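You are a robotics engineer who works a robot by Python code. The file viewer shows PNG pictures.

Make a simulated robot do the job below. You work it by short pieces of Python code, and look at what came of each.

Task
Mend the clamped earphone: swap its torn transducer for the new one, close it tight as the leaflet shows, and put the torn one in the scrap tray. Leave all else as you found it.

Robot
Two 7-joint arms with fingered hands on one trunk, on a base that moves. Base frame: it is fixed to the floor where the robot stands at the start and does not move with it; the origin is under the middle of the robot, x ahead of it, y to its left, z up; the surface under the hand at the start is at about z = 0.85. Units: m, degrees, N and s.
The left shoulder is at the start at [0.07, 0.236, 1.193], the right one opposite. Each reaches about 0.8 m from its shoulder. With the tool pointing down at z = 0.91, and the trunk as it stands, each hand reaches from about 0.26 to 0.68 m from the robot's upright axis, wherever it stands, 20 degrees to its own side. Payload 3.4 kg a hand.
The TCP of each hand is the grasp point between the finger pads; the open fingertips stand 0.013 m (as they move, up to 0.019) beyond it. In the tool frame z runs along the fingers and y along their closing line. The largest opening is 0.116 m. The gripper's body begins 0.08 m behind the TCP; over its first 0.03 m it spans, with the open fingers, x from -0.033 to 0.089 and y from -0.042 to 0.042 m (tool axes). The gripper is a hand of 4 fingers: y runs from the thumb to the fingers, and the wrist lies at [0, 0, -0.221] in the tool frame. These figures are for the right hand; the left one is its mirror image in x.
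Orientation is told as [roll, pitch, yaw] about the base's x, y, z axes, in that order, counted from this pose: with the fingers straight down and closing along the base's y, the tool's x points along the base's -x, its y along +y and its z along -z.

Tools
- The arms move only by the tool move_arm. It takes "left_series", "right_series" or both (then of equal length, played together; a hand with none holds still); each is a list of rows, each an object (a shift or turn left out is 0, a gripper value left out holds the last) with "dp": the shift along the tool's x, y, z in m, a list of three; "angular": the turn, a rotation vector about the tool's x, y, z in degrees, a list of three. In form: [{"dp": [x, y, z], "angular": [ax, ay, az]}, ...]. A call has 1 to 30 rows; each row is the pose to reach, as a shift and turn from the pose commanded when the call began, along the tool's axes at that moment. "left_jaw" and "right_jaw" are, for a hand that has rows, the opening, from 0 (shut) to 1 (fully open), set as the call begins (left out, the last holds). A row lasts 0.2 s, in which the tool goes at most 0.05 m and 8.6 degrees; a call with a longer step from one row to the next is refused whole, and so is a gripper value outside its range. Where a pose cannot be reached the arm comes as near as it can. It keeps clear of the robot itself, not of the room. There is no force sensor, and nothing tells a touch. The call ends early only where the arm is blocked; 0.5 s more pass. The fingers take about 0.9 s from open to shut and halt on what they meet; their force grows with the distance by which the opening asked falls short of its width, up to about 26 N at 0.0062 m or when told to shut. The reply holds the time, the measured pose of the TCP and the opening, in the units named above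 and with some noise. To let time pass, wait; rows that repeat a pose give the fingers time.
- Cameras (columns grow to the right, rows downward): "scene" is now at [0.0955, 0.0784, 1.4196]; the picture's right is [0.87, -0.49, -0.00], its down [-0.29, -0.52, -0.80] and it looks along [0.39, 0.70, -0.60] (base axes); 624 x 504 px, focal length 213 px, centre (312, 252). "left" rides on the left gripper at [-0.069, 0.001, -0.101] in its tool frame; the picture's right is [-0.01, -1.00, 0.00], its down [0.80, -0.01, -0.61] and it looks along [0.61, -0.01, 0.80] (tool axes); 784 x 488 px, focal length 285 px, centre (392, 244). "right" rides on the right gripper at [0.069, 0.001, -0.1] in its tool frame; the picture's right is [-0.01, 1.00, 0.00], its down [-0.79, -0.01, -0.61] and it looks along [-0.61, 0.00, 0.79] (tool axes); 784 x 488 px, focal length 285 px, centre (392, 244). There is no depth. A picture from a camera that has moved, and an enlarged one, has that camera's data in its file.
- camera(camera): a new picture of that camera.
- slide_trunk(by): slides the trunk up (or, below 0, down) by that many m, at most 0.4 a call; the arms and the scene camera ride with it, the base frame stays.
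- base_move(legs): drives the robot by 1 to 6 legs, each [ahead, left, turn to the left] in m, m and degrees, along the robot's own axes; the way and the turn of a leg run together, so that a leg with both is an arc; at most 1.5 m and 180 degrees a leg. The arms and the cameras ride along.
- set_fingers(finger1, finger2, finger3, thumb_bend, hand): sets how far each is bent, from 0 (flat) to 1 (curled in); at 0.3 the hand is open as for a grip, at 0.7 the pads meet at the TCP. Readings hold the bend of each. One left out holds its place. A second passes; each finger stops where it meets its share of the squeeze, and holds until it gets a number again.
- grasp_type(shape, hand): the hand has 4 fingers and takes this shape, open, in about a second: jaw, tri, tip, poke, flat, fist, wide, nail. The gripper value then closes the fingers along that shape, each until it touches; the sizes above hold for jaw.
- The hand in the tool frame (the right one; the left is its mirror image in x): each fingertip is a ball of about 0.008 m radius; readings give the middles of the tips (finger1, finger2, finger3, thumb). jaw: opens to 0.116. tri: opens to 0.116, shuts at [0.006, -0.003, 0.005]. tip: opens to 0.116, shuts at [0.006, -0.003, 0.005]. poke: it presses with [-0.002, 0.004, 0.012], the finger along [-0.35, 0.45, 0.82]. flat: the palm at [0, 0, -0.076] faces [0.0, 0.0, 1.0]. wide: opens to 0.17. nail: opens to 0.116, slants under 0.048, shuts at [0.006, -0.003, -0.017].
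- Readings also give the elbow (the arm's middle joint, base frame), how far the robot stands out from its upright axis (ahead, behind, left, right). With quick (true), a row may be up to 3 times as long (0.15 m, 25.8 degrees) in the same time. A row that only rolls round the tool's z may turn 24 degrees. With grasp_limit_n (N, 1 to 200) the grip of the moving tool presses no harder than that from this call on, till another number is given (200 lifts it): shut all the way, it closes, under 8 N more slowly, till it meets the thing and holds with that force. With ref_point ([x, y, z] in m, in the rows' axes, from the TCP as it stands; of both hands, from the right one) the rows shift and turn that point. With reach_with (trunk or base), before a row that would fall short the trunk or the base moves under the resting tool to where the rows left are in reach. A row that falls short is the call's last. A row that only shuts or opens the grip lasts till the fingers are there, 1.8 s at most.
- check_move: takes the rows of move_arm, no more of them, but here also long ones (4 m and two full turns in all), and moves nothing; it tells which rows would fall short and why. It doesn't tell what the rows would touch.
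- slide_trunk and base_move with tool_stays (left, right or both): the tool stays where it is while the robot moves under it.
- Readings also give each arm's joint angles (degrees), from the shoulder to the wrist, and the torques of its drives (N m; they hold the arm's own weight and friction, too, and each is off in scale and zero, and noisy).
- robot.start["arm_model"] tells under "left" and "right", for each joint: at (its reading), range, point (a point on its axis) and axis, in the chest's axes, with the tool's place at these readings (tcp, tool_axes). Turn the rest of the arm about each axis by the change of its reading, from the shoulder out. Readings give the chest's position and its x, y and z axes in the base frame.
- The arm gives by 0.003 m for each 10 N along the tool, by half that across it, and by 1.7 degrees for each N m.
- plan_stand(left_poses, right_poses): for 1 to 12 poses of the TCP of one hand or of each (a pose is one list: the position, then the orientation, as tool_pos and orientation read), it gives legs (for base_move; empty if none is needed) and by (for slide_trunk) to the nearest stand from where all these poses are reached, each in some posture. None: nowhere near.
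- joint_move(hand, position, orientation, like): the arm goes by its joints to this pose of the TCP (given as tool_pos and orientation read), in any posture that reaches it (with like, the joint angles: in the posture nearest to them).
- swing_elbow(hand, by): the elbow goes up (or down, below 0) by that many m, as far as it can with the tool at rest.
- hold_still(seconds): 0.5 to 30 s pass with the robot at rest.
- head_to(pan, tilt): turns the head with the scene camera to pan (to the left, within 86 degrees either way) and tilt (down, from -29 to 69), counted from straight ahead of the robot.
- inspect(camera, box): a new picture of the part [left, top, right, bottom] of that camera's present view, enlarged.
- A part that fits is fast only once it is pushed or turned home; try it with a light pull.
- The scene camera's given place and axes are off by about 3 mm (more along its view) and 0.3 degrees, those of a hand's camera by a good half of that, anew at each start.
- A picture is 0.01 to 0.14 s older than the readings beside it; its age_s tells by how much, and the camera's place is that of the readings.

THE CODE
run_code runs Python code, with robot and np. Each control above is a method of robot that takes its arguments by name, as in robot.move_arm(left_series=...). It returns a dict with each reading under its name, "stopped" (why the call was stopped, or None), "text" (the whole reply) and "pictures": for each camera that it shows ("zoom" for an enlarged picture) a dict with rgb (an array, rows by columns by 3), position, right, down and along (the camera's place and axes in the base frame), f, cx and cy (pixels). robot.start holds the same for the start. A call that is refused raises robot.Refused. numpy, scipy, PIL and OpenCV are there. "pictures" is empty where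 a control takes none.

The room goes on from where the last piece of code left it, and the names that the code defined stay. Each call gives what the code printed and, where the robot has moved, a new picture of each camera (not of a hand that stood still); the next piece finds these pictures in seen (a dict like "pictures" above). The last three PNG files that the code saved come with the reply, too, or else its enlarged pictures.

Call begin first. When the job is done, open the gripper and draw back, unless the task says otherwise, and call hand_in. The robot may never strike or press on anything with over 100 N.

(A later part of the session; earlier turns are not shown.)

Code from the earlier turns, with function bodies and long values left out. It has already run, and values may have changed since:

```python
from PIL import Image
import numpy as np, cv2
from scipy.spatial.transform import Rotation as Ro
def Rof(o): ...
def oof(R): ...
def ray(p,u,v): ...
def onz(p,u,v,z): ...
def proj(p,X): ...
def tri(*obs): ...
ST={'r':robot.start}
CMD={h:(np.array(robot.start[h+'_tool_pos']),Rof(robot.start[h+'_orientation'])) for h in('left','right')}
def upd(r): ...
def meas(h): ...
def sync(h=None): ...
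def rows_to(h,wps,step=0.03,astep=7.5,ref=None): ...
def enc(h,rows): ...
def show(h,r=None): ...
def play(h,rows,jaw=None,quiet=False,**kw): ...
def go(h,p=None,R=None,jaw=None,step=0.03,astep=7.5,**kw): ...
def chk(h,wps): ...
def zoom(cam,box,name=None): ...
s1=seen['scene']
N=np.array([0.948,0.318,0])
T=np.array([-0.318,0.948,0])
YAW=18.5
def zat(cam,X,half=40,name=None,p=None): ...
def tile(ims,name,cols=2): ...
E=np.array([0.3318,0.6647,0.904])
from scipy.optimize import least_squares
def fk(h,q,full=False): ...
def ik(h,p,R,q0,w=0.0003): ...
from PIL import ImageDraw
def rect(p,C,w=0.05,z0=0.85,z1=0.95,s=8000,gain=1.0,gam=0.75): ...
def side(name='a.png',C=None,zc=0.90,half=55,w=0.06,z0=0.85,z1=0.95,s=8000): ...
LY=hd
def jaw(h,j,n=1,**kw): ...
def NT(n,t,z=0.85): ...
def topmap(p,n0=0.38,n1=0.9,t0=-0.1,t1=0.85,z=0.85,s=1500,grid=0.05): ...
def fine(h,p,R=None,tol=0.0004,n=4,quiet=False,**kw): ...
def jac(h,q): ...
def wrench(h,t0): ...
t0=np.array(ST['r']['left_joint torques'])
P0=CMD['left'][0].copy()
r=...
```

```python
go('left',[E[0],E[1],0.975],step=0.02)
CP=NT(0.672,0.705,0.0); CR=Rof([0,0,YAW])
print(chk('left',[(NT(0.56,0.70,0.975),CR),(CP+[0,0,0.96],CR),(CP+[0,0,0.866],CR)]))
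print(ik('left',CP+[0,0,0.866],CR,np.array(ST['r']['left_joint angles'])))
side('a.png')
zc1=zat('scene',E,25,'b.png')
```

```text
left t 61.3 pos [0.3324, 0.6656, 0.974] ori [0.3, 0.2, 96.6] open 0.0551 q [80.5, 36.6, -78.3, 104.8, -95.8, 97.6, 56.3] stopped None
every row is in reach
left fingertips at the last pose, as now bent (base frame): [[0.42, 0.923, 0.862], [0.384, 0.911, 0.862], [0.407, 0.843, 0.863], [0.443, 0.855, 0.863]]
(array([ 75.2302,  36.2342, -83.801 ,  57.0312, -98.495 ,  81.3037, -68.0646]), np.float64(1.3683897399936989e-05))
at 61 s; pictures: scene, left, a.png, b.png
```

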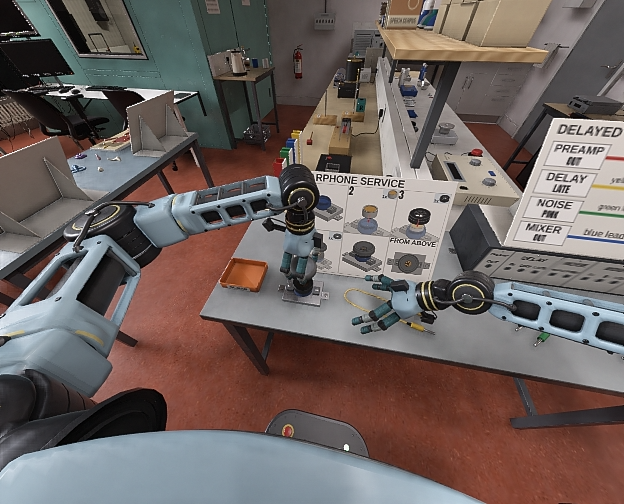

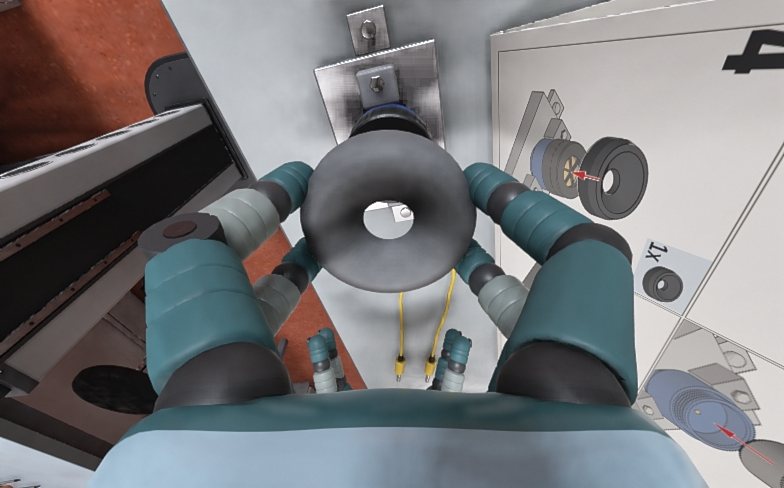

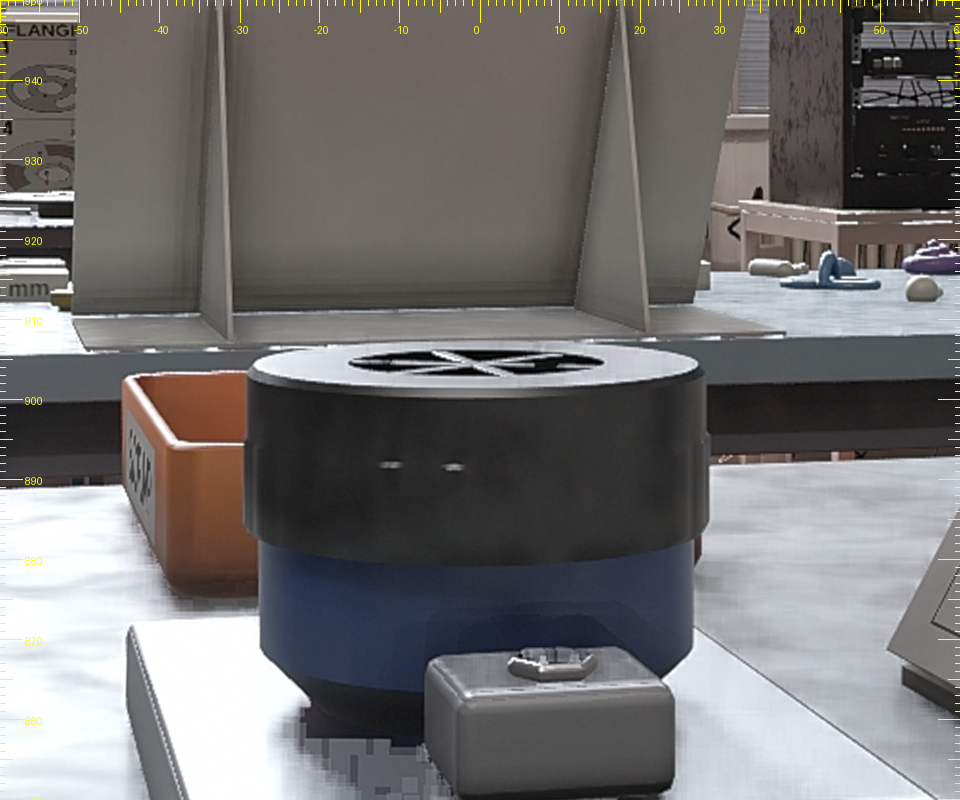

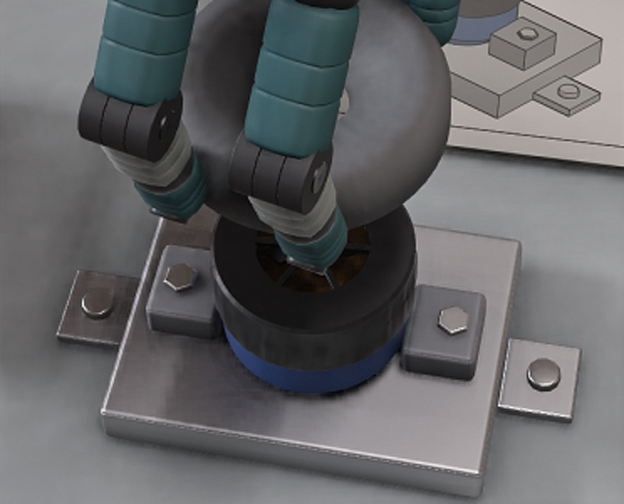

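```python
REF_tight=zat('right',E-[0,0,0.01],41); Image.fromarray(REF_tight['rgb']).save('/tmp/ref_tight.png')
play('left',rows_to('left',[(NT(0.55,0.705,0.975),CR),(CP+[0,0,0.96],CR),(CP+[0,0,0.885],CR)]))
fine('left',CP+[0,0,0.875],CR)
t0=np.array(ST['r']['left_joint torques'])
for zz in (0.871,0.868,0.866,0.8645):
    r=go('left',CP+[0,0,zz],quiet=True); w=wrench('left',t0); print(zz,r['left_tool_pos'],r['left_opening'],w.round(1))
    if w[2]<-5: break
zat('scene',CP+[0,0,0.87],25,'b.png');
```

```text
left t 65.7 pos [0.4144, 0.8802, 0.8855] ori [0.1, 0.3, 18.5] open 0.055 q [75.3, 36.9, -79.6, 59.8, -101.0, 85.6, -66.6] stopped None
left t 70.0 pos [0.4129, 0.8831, 0.874] ori [0.1, 0.0, 18.7] open 0.055 q [74.2, 37.0, -79.8, 59.2, -101.3, 83.9, -67.0] stopped None
0.871 [0.4128, 0.8825, 0.8695] 0.0551 [ 4.8  1.1 -1.2 -0.3  0.9 -0. ]
0.868 [0.413, 0.8822, 0.8668] 0.0551 [-1.1 -0.5  0.4  0.1 -0.3 -0. ]
0.866 [0.4145, 0.8842, 0.8656] 0.0551 [-0.1  0.1  0.  -0.  -0.  -0. ]
0.8645 [0.4132, 0.8842, 0.8645] 0.0551 [-0.9 -0.6  0.2  0.1 -0.2 -0. ]
at 73 s; pictures: scene, left, ref_tight.png, b.png
```

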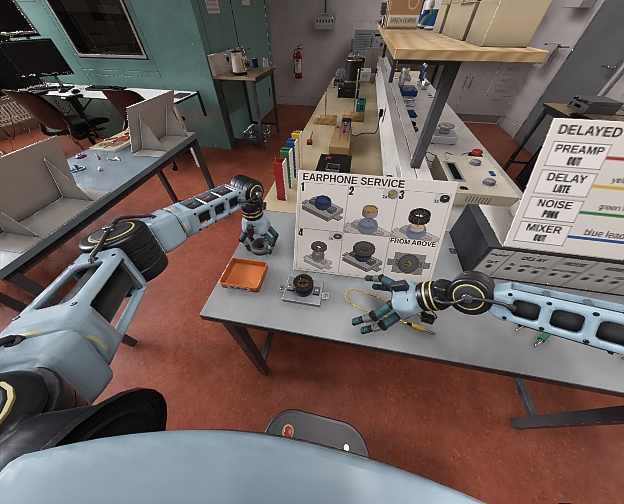

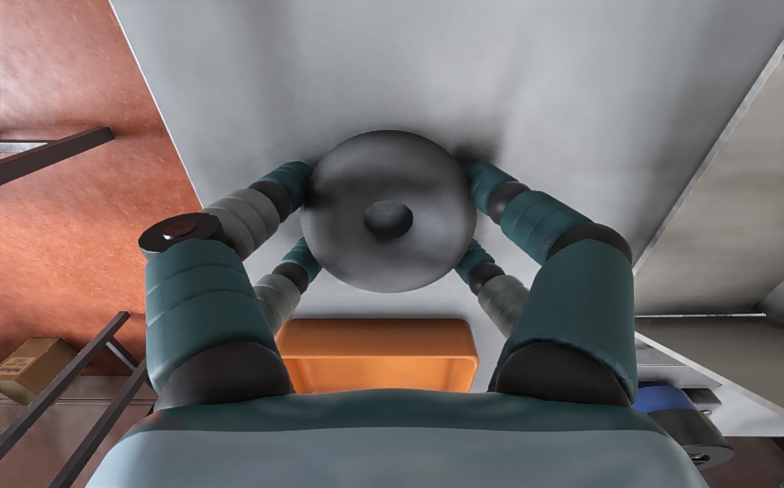

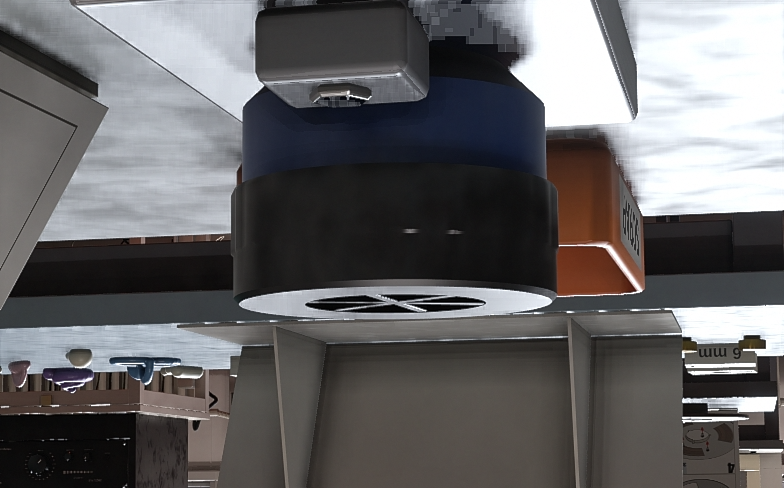

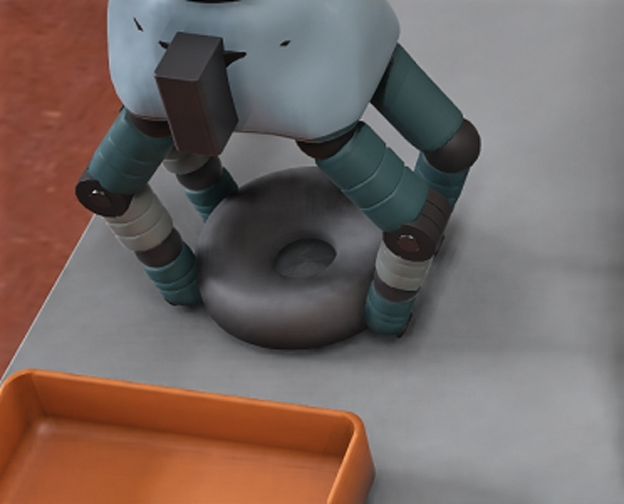

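```python
for zz in (0.8635,0.8625,0.8615,0.8605):
    r=go('left',CP+[0,0,zz],quiet=True); w=wrench('left',t0); print(zz,r['left_tool_pos'],r['left_opening'],w.round(1))
    if w[2]<-3: break
CUSH_put=meas('left'); print(CUSH_put[0])
r=jaw('left',0.8,3)
zz_=robot.camera(camera='left')['pictures']['left']; Image.fromarray(zz_['rgb']).save('a.png')
go('left',CP+[0,0,0.96],step=0.02)
```

```text
0.8635 [0.4128, 0.8829, 0.8651] 0.0551 [ 0.3  1.  -0.2 -0.2  0.1 -0. ]
0.8625 [0.4117, 0.8827, 0.8637] 0.0551 [ 5.5  0.8 -1.8 -0.2  1.4 -0. ]
0.8615 [0.4117, 0.8828, 0.8636] 0.0551 [ 6.5  0.8 -4.8 -0.2  1.4  0. ]
[0.4117 0.8828 0.8636]
left t 79.0 pos [0.4132, 0.8826, 0.9597] ori [0.0, 0.0, 18.7] open 0.0928 q [81.9, 39.2, -77.4, 63.3, -99.0, 93.7, -65.5] stopped None
at 79 s; pictures: scene, left, a.png
```

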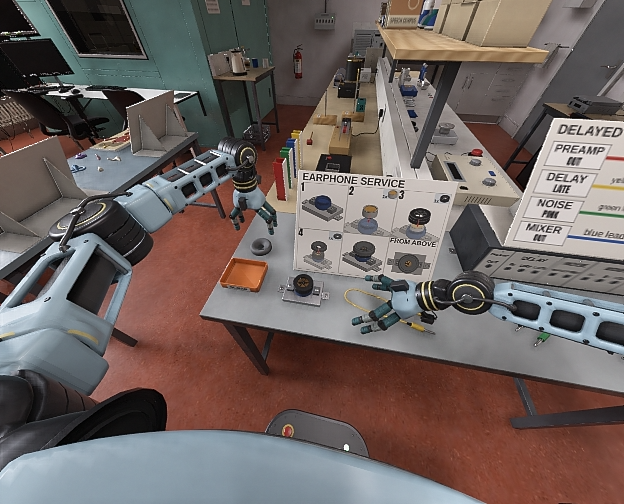

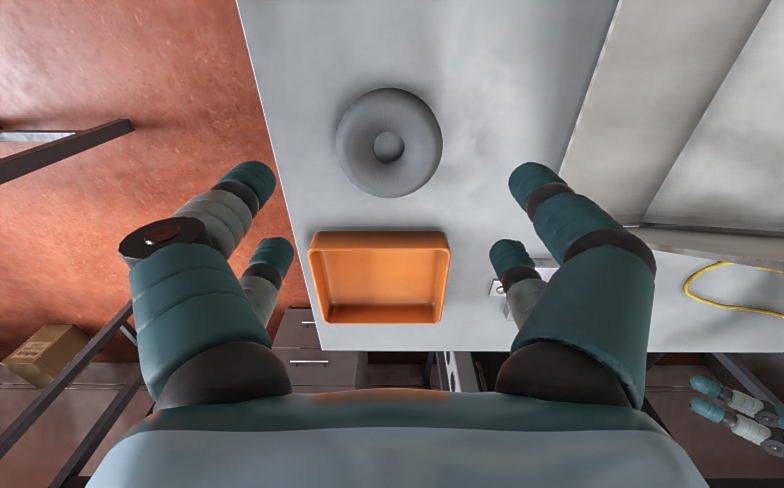

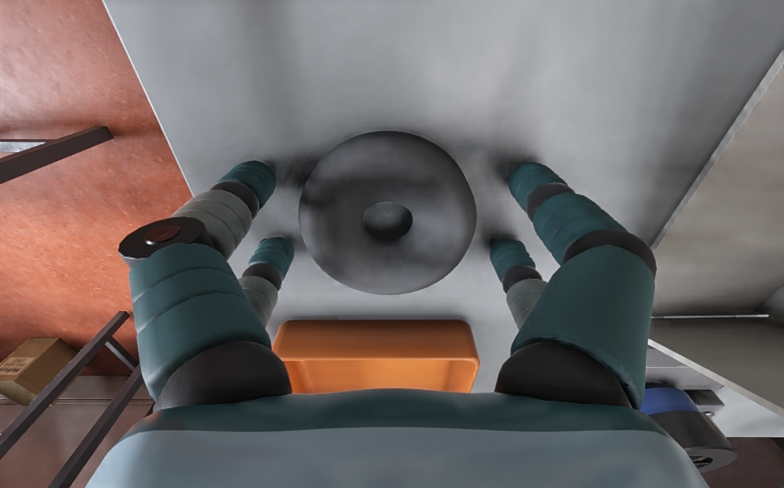

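```python
from scipy.ndimage import map_coordinates, gaussian_filter
def fitcirc(p,C,r0,z,dr=0.002,sign=0,angs=None,it=3):
    g=gaussian_filter(p['rgb'].astype(float),(1,1,0)); c=np.array(C[:2],float); r=r0
    th=np.radians(np.arange(0,360,3.)) if angs is None else np.radians(angs)
    for k in range(it):
        rs=r+np.linspace(-dr,dr,81)/(1 if k==0 else 2)
        X=np.stack([c[0]+np.cos(th)[:,None]*rs,c[1]+np.sin(th)[:,None]*rs,np.full((len(th),81),z)],-1)
        uv=proj(p,X)-0.5
        v=np.stack([map_coordinates(g[...,j],[uv[...,1],uv[...,0]],order=1,mode='nearest') for j in range(3)],-1)
        d=np.gradient(v,axis=1); m=np.linalg.norm(d,axis=-1) if sign==0 else sign*d.sum(-1)
        i=m.argmax(1); pts=X[np.arange(len(th)),i,:2]; w=np.clip(m.max(1),0,None); w=np.sqrt(np.minimum(w,np.median(w))/np.median(w))
        s=least_squares(lambda x:w*(np.linalg.norm(pts-x[:2],axis=1)-x[2])*1000,[c[0],c[1],r],loss='cauchy',f_scale=0.12,x_scale=1e-3)
        c=s.x[:2]; r=s.x[2]
    res=np.abs(np.linalg.norm(pts-c,axis=1)-r)
    return np.r_[c,z],r,float((res<0.0002).mean())
def topv(p,C,z,w=0.04,s=8000,circ=(),gam=0.7,cross=None):
    xs=np.arange(-w,w,1/s)
    X=np.array([C[0],C[1],z])-xs[:,None,None]*np.array([1.,0,0])-xs[None,:,None]*np.array([0,1.,0])
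    uv=proj(p,X).astype(np.float32); im=cv2.remap(p['rgb'],uv[...,0]-0.5,uv[...,1]-0.5,cv2.INTER_CUBIC)
    I=Image.fromarray(np.clip(255*(im/255.)**gam,0,255).astype(np.uint8));D=ImageDraw.Draw(I)
    def px(c): return (w-(c[1]-C[1]))*s,(w-(c[0]-C[0]))*s
    for c,r in circ:
        x,y=px(c)
        for a in range(0,360,10): D.arc([x-r*s,y-r*s,x+r*s,y+r*s],a,a+3,fill=(0,255,0))
        D.line([x-6,y,x+6,y],fill=(0,255,0));D.line([x,y-6,x,y+6],fill=(0,255,0))
    if cross is not None:
        x,y=px(cross);D.line([x-14,y,x+14,y],fill=(255,0,0));D.line([x,y-14,x,y+14],fill=(255,0,0))
    return np.array(I)
def axis_at(h,z):
    p,R=meas(h); return p+R[:,2]*(z-p[2])/R[2,2]
Y0=-112
play('left',rows_to('left',[(NT(0.53,0.70,0.97),None),([E[0],E[1],0.97],Rof([0,0,-50])),([E[0],E[1],0.95],Rof([0,0,Y0]))]),jaw=0.62)
fine('left',[E[0],E[1],0.925],Rof([0,0,Y0]))
z=zat('left',E,65)
c1=fitcirc(z,E,0.016,0.9045); c2=fitcirc(z,E,0.0278,0.9045); print(c1,c2,axis_at('left',0.9045))
Image.fromarray(topv(z,E,0.9045,circ=[c1[:2],c2[:2]],cross=axis_at('left',0.9045))).save('a.png')
print([l for l in ST['r']['text'].split('\n') if 'allow' in l])
```

```text
left t 84.4 pos [0.3338, 0.6663, 0.952] ori [0.0, -0.5, -111.9] open 0.0737 q [80.9, 37.2, -83.6, 104.5, -96.5, 92.4, -152.5] stopped None
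left t 87.5 pos [0.3304, 0.6642, 0.9236] ori [-0.3, 0.2, -111.8] open 0.0737 q [78.7, 36.8, -85.7, 104.2, -99.5, 90.1, -152.1] stopped None
(array([0.3312, 0.6645, 0.9045]), np.float64(0.016019562944967286), 0.8833333333333333) (array([0.331 , 0.6639, 0.9045]), np.float64(0.02827405900923109), 0.8833333333333333) [0.3303 0.6643 0.9045]
["left joints allow a turn about the tool's z of: [20.0, -330.0]"]
at 87 s; pictures: scene, left, a.png
```

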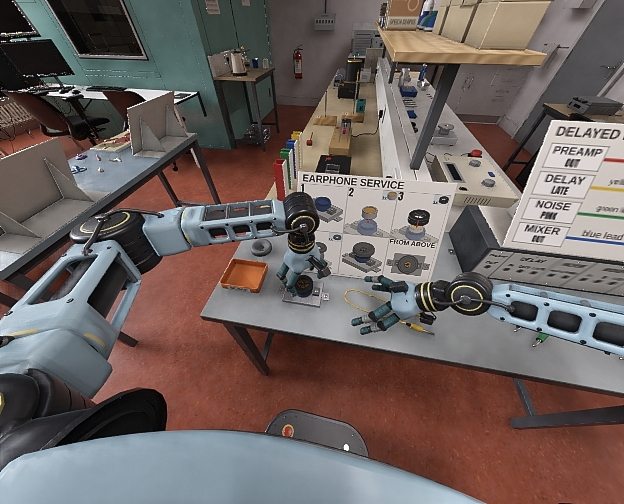

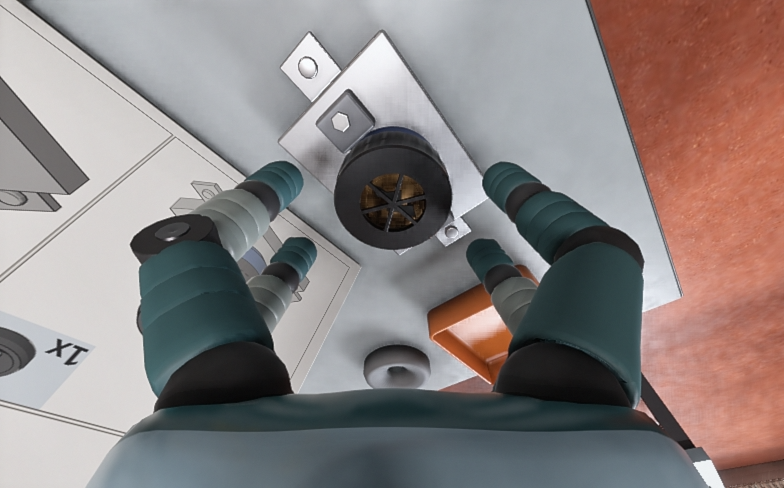

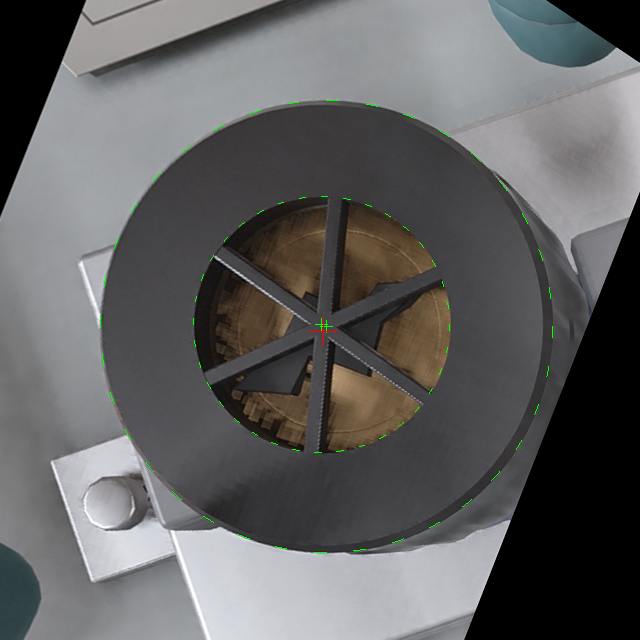

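```python
def relax(h,g=0.5):
    a,B=meas(h);p,R=CMD[h]
    CMD[h]=(p+g*(a-p),Ro.from_rotvec(g*Ro.from_matrix(B@R.T).as_rotvec()).as_matrix()@R)
def fine(h,p,R=None,tol=0.0006,n=3,quiet=False,**kw):
    p=np.array(p,float); R=CMD[h][1] if R is None else R
    r=go(h,p,R,quiet=True,**kw)
    for i in range(n):
        if r['stopped']: break
        a,B=meas(h); ea=np.degrees(np.linalg.norm(Ro.from_matrix(B@R.T).as_rotvec()))
        if np.linalg.norm(a-p)<tol and ea<0.35: break
        relax(h,0.5); r=go(h,p,R,quiet=True)
    if not quiet: show(h)
    return r
def spoke(p,C,z):
    th=np.radians(np.arange(0,360,0.5)); rs=np.linspace(0.007,0.0145,20)
    X=np.stack([C[0]+np.cos(th)[:,None]*rs,C[1]+np.sin(th)[:,None]*rs,np.full((len(th),20),z)],-1)
    uv=proj(p,X)-0.5; g=p['rgb'].astype(float)
    ch=[map_coordinates(g[...,j],[uv[...,1],uv[...,0]],order=1,mode='nearest') for j in range(3)]
    v=((ch[2]+3)/(ch[0]+3)).clip(0,1.1).mean(1).reshape(6,120).mean(0)
    v=gaussian_filter(v,6,mode='wrap'); return v.argmax()*0.5
print('spoke',spoke(z,c1[0],0.9045))
E=np.array([0.3315,0.6646,0.9045])
fine('left',[E[0],E[1],0.900],Rof([0,0,Y0]),step=0.012)
r=jaw('left',0.0,3,grasp_limit_n=200); show('left'); print(r['left_fingertips'],r['left_joint torques'])
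def capstate(zc,name=None):
    z=zat('left',[E[0],E[1],zc],70); c=fitcirc(z,E,0.016,zc)
    # height from the known radius
    o=z['position']; k=0.01602/c[1]; C=o+(c[0]-o)*k
    s=spoke(z,C,C[2])
    p,R=meas('left')
    print('cap centre',C,'q',round(c[2],2),'spoke',s,'in tool',R.T@(C-p)*1000)
    return z,C
z,C=capstate(0.9045)
t0=np.array(ST['r']['left_joint torques'])
for a in (5,10,20,30):
    r=go('left',[E[0],E[1],0.900],Rof([0,0,Y0+a]),quiet=True,astep=5); print(a,r['left_tool_pos'],r['left_orientation'],r['left_opening'],r['left_joint torques'][6],wrench('left',t0).round(1))
    z,C=capstate(0.9045)
    if r['stopped']: break
side('a.png');
```

```text
spoke 54.5
left t 90.0 pos [0.3317, 0.665, 0.9] ori [0.0, -0.2, -111.9] open 0.0737 q [76.4, 36.7, -87.1, 103.1, -101.8, 87.2, -152.8] stopped None
left t 92.1 pos [0.3307, 0.6652, 0.9] ori [0.0, -0.1, -111.9] open 0.0394 q [76.3, 36.8, -87.2, 103.3, -101.9, 87.1, -152.8] stopped None
[[-0.0189, 0.0264, 0.0037], [0.0184, 0.0257, 0.0042], [0.0193, -0.0278, 0.0037], [-0.0199, -0.0273, 0.0046]] [12.14, 0.45, 7.41, 0.68, -0.23, -0.51, 0.17]
cap centre [0.3311 0.6642 0.9032] q 0.92 spoke 55.0 in tool [-0.773   0.6982 -3.2091]
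5 [0.3307, 0.6653, 0.8999] [0.2, 0.0, -107.2] 0.0394 0.31 [ 5.2 -1.5 -1.7  0.4  0.9  0.2]
cap centre [0.3305 0.664  0.9054] q 0.83 spoke 59.0 in tool [-1.2871  0.2464 -5.5463]
10 [0.3306, 0.6653, 0.9] [0.2, 0.1, -102.4] 0.0395 0.26 [-0.1 -0.6 -0.9 -0.1  0.2  0.1]
cap centre [0.3314 0.6653 0.9054] q 0.87 spoke 4.0 in tool [ 0.2088  0.7701 -5.4091]
20 [0.3305, 0.6651, 0.9] [0.1, 0.1, -92.1] 0.0395 0.22 [ 5.  -1.3 -2.1  0.2  0.9  0.1]
cap centre [0.3315 0.6655 0.9039] q 0.88 spoke 13.5 in tool [ 0.4403  0.9503 -3.9277]
30 [0.3305, 0.6651, 0.9] [0.0, 0.0, -82.2] 0.0395 0.18 [ 3.  -0.7 -2.4  0.1  0.5  0. ]
cap centre [0.3315 0.6651 0.9053] q 0.83 spoke 24.0 in tool [-0.1503  0.9843 -5.2805]
at 95 s; pictures: scene, left, a.png
```

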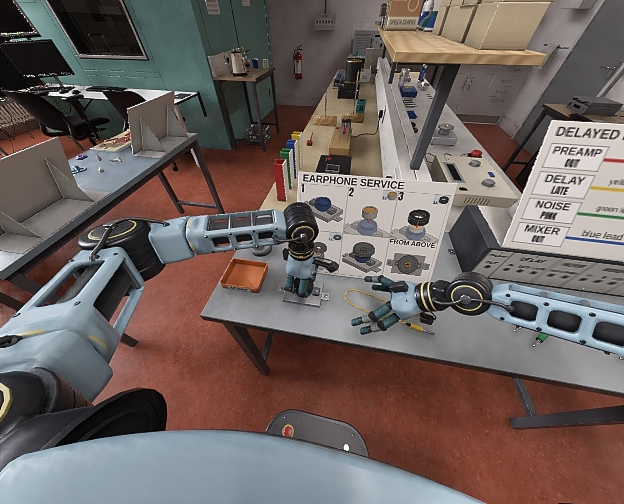

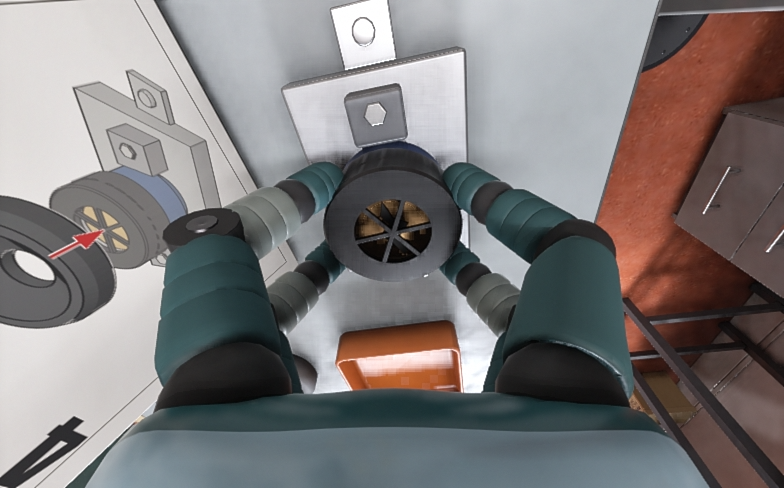

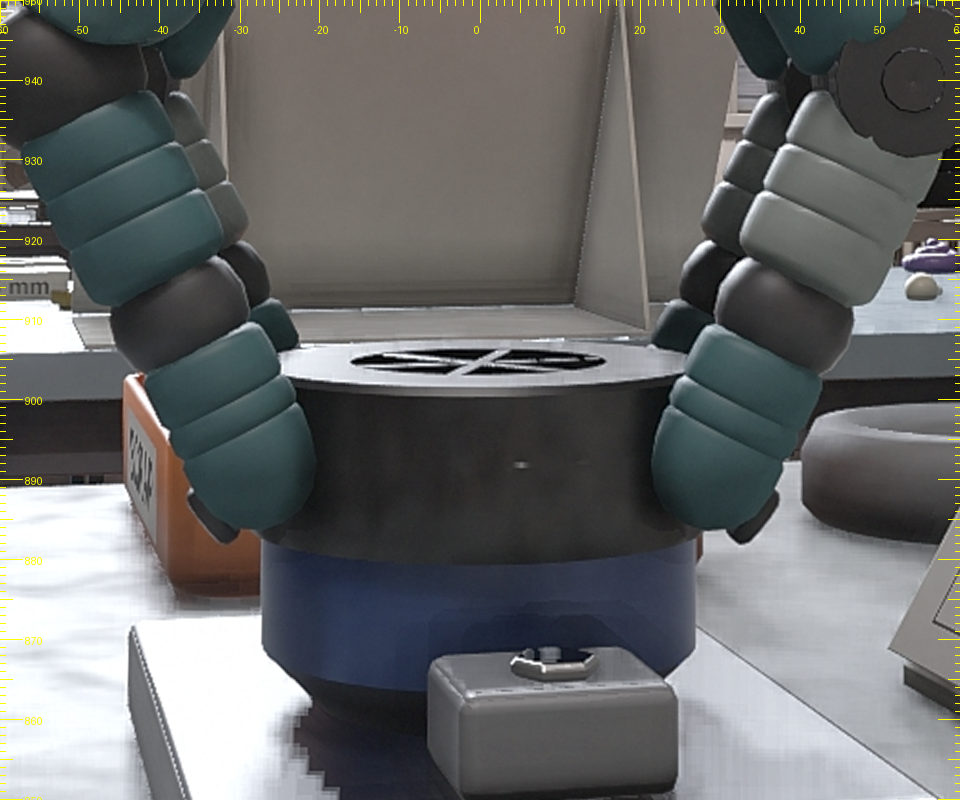

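```python
ims=[]
for a in (75,120,165,210,255,300):
    zt=0.900+0.0025*a/360+0.0003
    r=go('left',[E[0],E[1],zt],Rof([0,0,Y0+a]),quiet=True,astep=8); print(a,round(zt,4),r['left_tool_pos'],r['left_orientation'],r['left_opening'],r['left_joint angles'][6],r['left_joint torques'][6],wrench('left',t0).round(1))
    z,C=capstate(0.9045+0.0025*a/360)
    if r['stopped']: break
    if a in (120,210,300): ims.append(side(None,w=0.045,z0=0.865,z1=0.925))
tile(ims,'a.png')
```

```text
75 0.9008 [0.3302, 0.6652, 0.9005] [-0.1, 0.1, -36.8] 0.0395 -78.3 0.21 [-0.5 -1.8  1.   0.2  0.1  0.1]
cap centre [0.3312 0.6645 0.9051] q 0.84 spoke 9.0 in tool [-1.1971 -0.0041 -4.6456]
120 0.9011 [0.3318, 0.6656, 0.8987] [-0.1, 0.2, 8.1] 0.0393 -34.0 0.19 [ 3.4 -2.6 -1.4  0.2  0.1  0.1]
cap centre [0.332  0.6646 0.9057] q 0.88 spoke 54.5 in tool [-0.0063 -0.9914 -6.9497]
165 0.9014 [0.3319, 0.6652, 0.899] [-0.1, 0.2, 53.1] 0.0393 10.4 0.19 [ 3.5 -3.6  1.3  0.4  0.2  0.1]
cap centre [0.3324 0.6662 0.9054] q 0.9 spoke 39.5 in tool [-1.0964  0.1524 -6.4219]
210 0.9018 [0.3321, 0.6652, 0.8992] [0.0, -0.1, 98.0] 0.0393 54.7 0.23 [-0.5 -1.5  1.4  0.5 -0.3  0.1]
cap centre [0.3312 0.6647 0.9053] q 0.84 spoke 24.0 in tool [ 0.3564  0.9981 -6.0715]
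255 0.9021 [0.3313, 0.665, 0.9017] [0.2, 0.0, 142.9] 0.0393 98.3 0.24 [-3.1 -1.2  1.4  0.3 -0.9  0.1]
cap centre [0.33   0.6656 0.905 ] q 0.8 spoke 8.5 in tool [-1.3583  0.3338 -3.3252]
300 0.9024 [0.3314, 0.6652, 0.9019] [0.0, 0.1, -172.0] 0.0393 142.1 0.17 [-6.3  0.1  1.5  0.4 -1.9 -0.1]
cap centre [0.331  0.6645 0.9053] q 0.87 spoke 54.0 in tool [-0.4594  0.618  -3.4151]
at 106 s; pictures: scene, left, a.png
```

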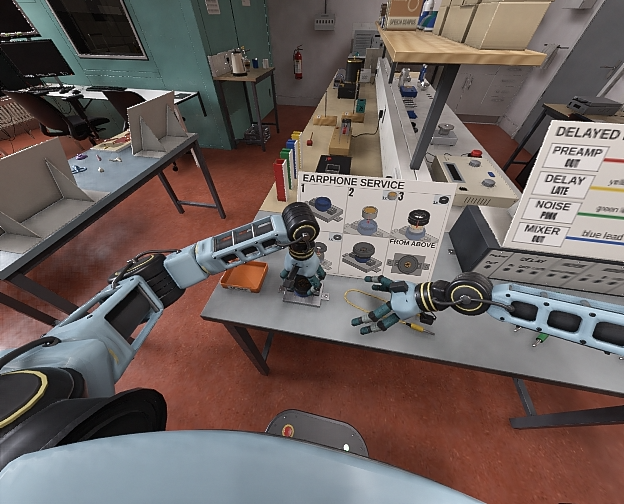

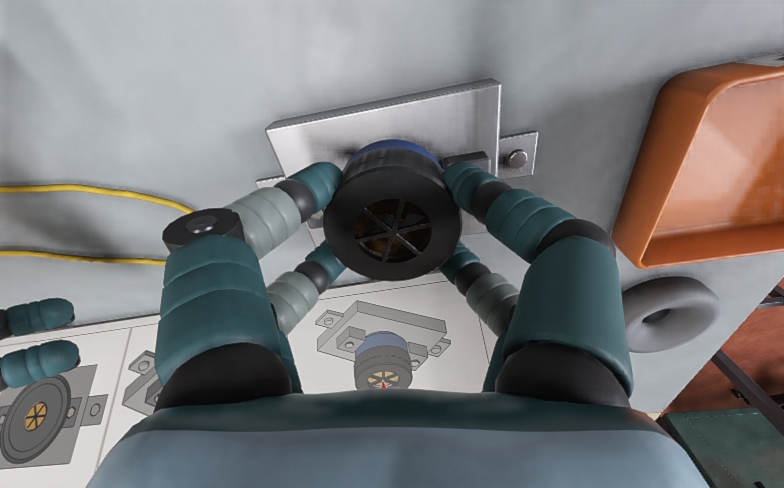

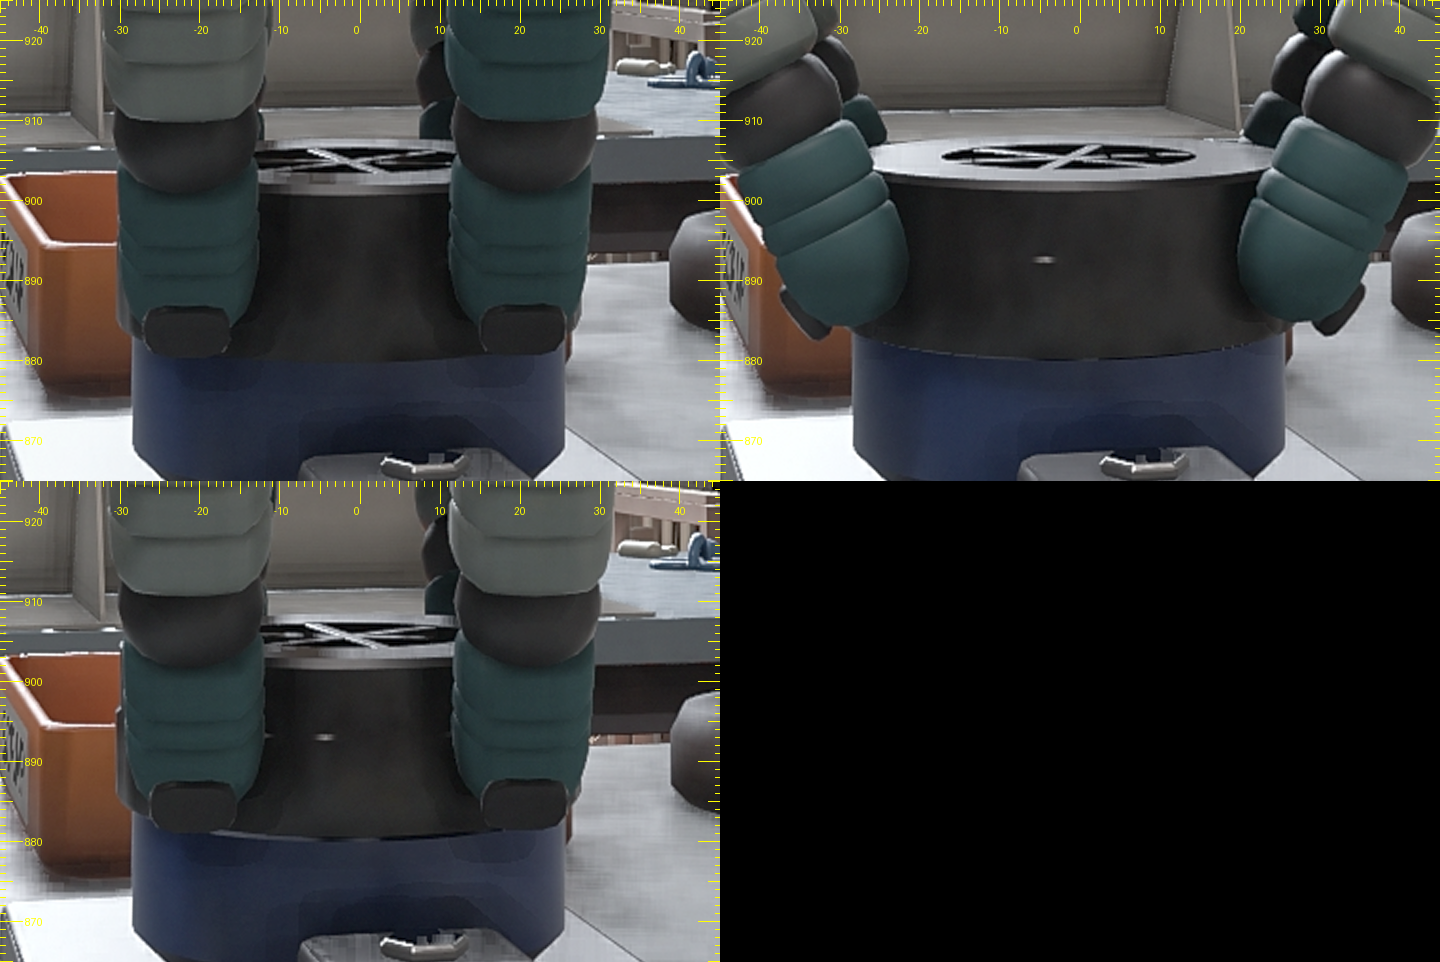

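```python
TURN=300
def pulltest(d=0.0025):
    upd(robot.hold_still(seconds=0.5))
    t1=np.array(ST['r']['left_joint torques']); p0=CMD['left'][0].copy(); m0=meas('left')[0]
    r=go('left',p0+[0,0,d],quiet=True); print('pull',(meas('left')[0]-m0)*1000,wrench('left',t1).round(1))
    im=side(None,w=0.045,z0=0.865,z1=0.925)
    return im,p0
im,p0=pulltest(); Image.fromarray(im).save('a.png'); print(ST['r']['left_joint angles'],ST['r']['left_elbow'])
```

```text
pull [0.  0.  0.2] [-3.6  2.6  4.7 -0.7 -0.8  0. ]
[56.1, 32.2, -63.2, 103.3, -116.4, 102.4, 142.2] [0.0978, 0.852, 1.0706]
at 107 s; pictures: scene, a.png
```

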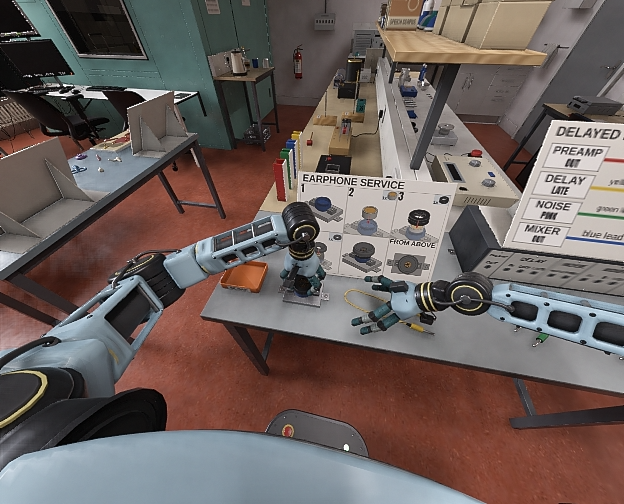

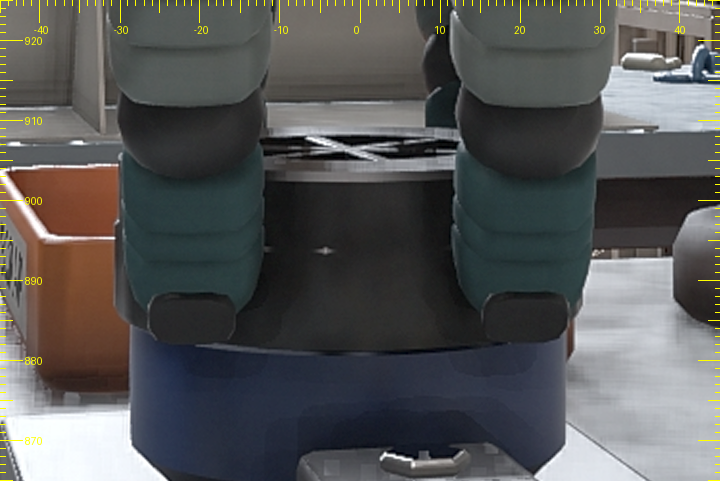

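```python
PITCH=0.0015
def yawpath(h,p,y_from,y_to,z_from,z_to,astep=8):
    n=max(1,int(np.ceil(abs(y_to-y_from)/astep)))
    return [(np.array([p[0],p[1],z_from+(z_to-z_from)*i/n]),Rof([0,0,y_from+(y_to-y_from)*i/n])) for i in range(1,n+1)]
go('left',p0-[0,0,0.001],quiet=True)
jaw('left',0.62,3)
zg=0.900+PITCH*TURN/360
play('left',yawpath('left',E,Y0+300,Y0,zg,zg,astep=15))
fine('left',[E[0],E[1],zg],Rof([0,0,Y0]))
z,C=capstate(0.9045+PITCH*TURN/360)
jaw('left',0.0,3); show('left'); print(ST['r']['left_fingertips'])
ims=[]
def unscrew(angles,a0=0):
    global TURN
    for a in angles:
        z0=CMD['left'][0][2]; z1=z0+PITCH*(a-a0)/360
        r=play('left',yawpath('left',E,Y0+a0,Y0+a,z0,z1),quiet=True); TURN+=a-a0; a0=a
        print(TURN,r['left_tool_pos'],r['left_orientation'],r['left_opening'],r['left_joint torques'][6])
        if r['stopped']: return None
        m0=meas('left')[0]; im,p0=pulltest(0.003); ims.append(im)
        if meas('left')[0][2]-m0[2]>0.0015: print('FREE'); return a
        go('left',p0,quiet=True)
    return None
res=unscrew([75,150,225,300])
tile(ims,'a.png')
```

```text
left t 114.1 pos [0.3309, 0.6649, 0.903] ori [-0.1, 0.0, -111.8] open 0.0726 q [76.3, 36.6, -86.8, 103.2, -101.9, 87.7, -152.7] stopped None
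left t 114.9 pos [0.3316, 0.665, 0.9016] ori [-0.1, 0.0, -111.8] open 0.0726 q [76.2, 36.6, -86.9, 103.2, -102.0, 87.6, -152.6] stopped None
cap centre [0.3309 0.6639 0.9055] q 0.85 spoke 54.0 in tool [-1.2257 -0.2248 -3.9335]
left t 116.9 pos [0.3317, 0.6647, 0.9013] ori [-0.1, 0.0, -111.8] open 0.0394 q [76.1, 36.5, -86.9, 103.0, -102.1, 87.5, -152.7] stopped None
[[-0.0191, 0.027, 0.0041], [0.02, 0.026, 0.0043], [0.0188, -0.0266, 0.0039], [-0.0192, -0.0263, 0.0039]]
375 [0.3314, 0.665, 0.9018] [-0.2, 0.1, -37.1] 0.0394 0.23
pull [ 0.1 -0.3 -0.8] [-1.8  1.3  3.9 -0.1 -0.3 -0. ]
450 [0.3312, 0.6644, 0.901] [0.1, -0.1, 37.8] 0.0393 0.22
pull [0.  0.1 0.3] [-4.6  4.   7.1 -0.6 -0.6  0. ]
525 [0.3313, 0.6642, 0.9014] [0.0, -0.1, 112.9] 0.0393 0.22
pull [ 0.2  0.8 -0.8] [ 0.4  2.8  7.4 -0.2 -0.3 -0. ]
600 [0.3316, 0.665, 0.9007] [0.0, 0.2, -172.2] 0.0396 0.23
pull [0.  0.  0.4] [-2.7  2.9 10.4 -0.5 -0.7 -0. ]
at 135 s; pictures: scene, a.png
```

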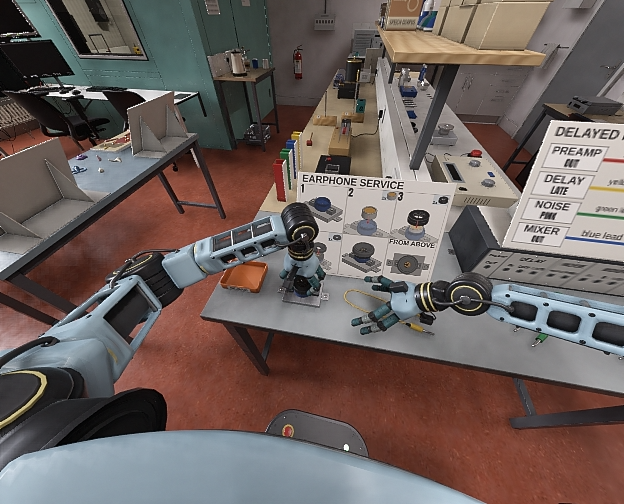

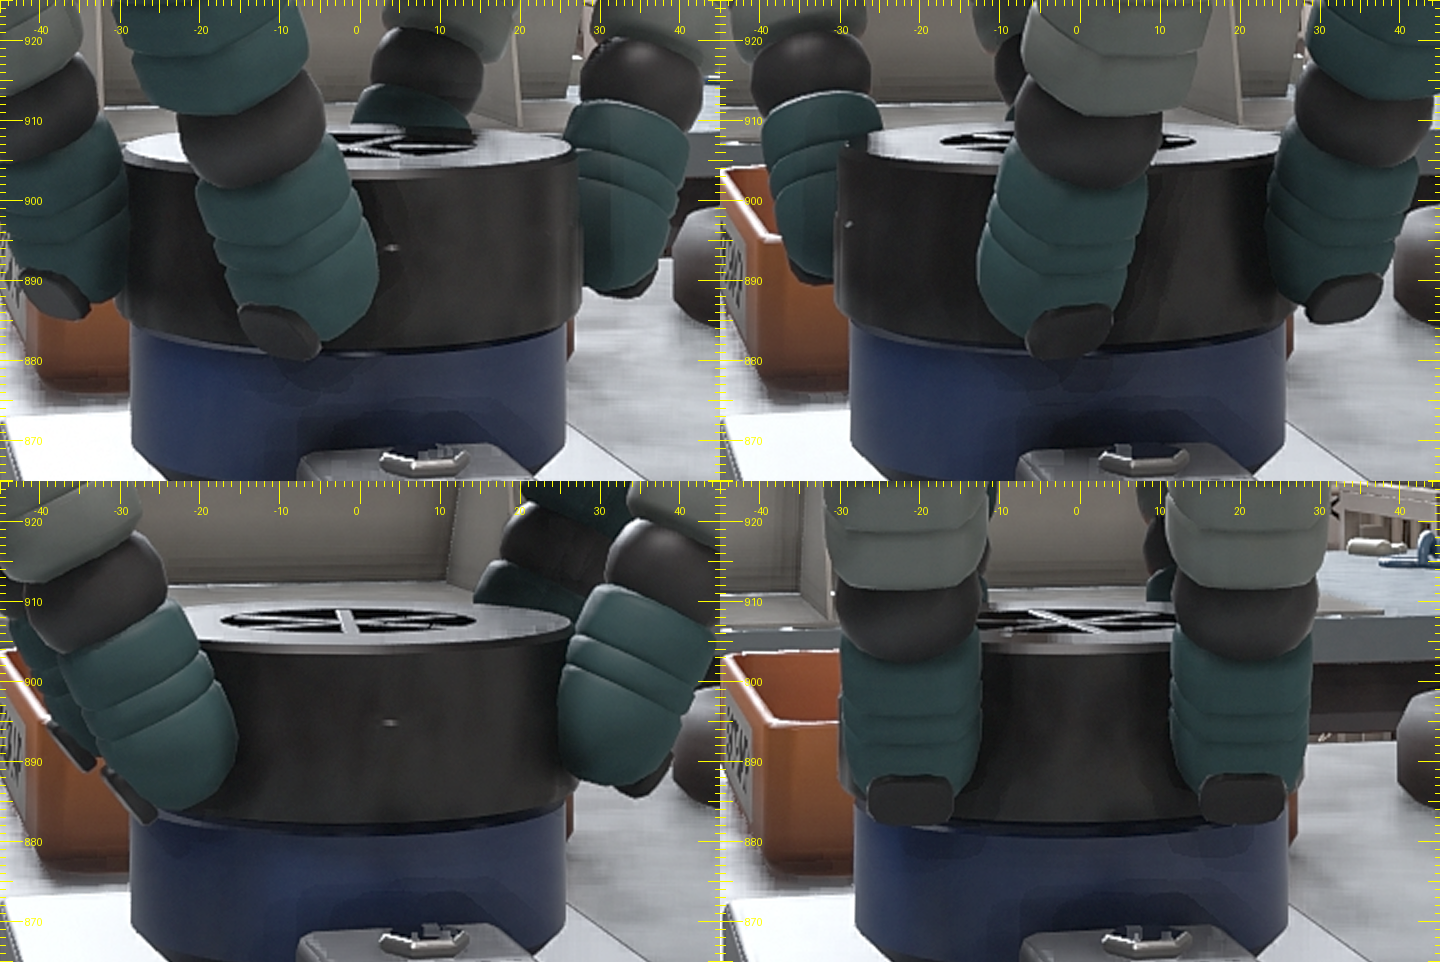

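```python
def regrip(a_now):
    jaw('left',0.62,3)
    zg=0.900+PITCH*TURN/360
    play('left',yawpath('left',E,Y0+a_now,Y0,CMD['left'][0][2],zg,astep=15),quiet=True)
    fine('left',[E[0],E[1],zg],Rof([0,0,Y0]),quiet=True)
    z,C=capstate(0.9045+PITCH*TURN/360)
    jaw('left',0.0,3); show('left'); print(ST['r']['left_fingertips'])
regrip(300); ims=[]
res=unscrew([60,120,180,240,300])
tile(ims,'a.png')
```

```text
cap centre [0.3304 0.6643 0.9066] q 0.83 spoke 53.5 in tool [ 0.7375 -2.0293 -3.0386]
left t 145.2 pos [0.3302, 0.6635, 0.902] ori [0.0, -0.1, -112.1] open 0.0399 q [76.5, 36.7, -87.2, 103.5, -101.9, 87.3, -152.7] stopped None
[[-0.0191, 0.0275, 0.0047], [0.0181, 0.0265, 0.0039], [0.0186, -0.0273, 0.0045], [-0.0189, -0.0265, 0.0038]]
660 [0.332, 0.6646, 0.9026] [0.0, 0.1, -52.2] 0.0399 0.19
pull [ 0.  -0.2  0.3] [-2.6  0.5  6.1 -0.2 -0.1 -0.1]
720 [0.3321, 0.6647, 0.9029] [0.1, 0.2, 8.1] 0.0399 0.23
pull [-0.1  0.   0.3] [-2.4  1.9  7.2 -0.5 -0.4 -0. ]
780 [0.3318, 0.665, 0.9031] [0.2, 0.1, 68.0] 0.0398 0.2
pull [ 0.5 -0.6 -0.3] [-2.2  1.4  4.  -0.3 -0.5  0. ]
840 [0.3318, 0.6645, 0.9028] [0.2, 0.0, 128.2] 0.0398 0.22
pull [0.  0.  0.1] [-2.6  1.4  4.9 -0.2 -0.5 -0. ]
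900 [0.3307, 0.6645, 0.9027] [0.2, -0.2, -172.0] 0.0398 0.22
pull [0.  0.  0.2] [-3.8  1.9  4.4 -0.6 -0.9  0. ]
at 167 s; pictures: scene, a.png
```

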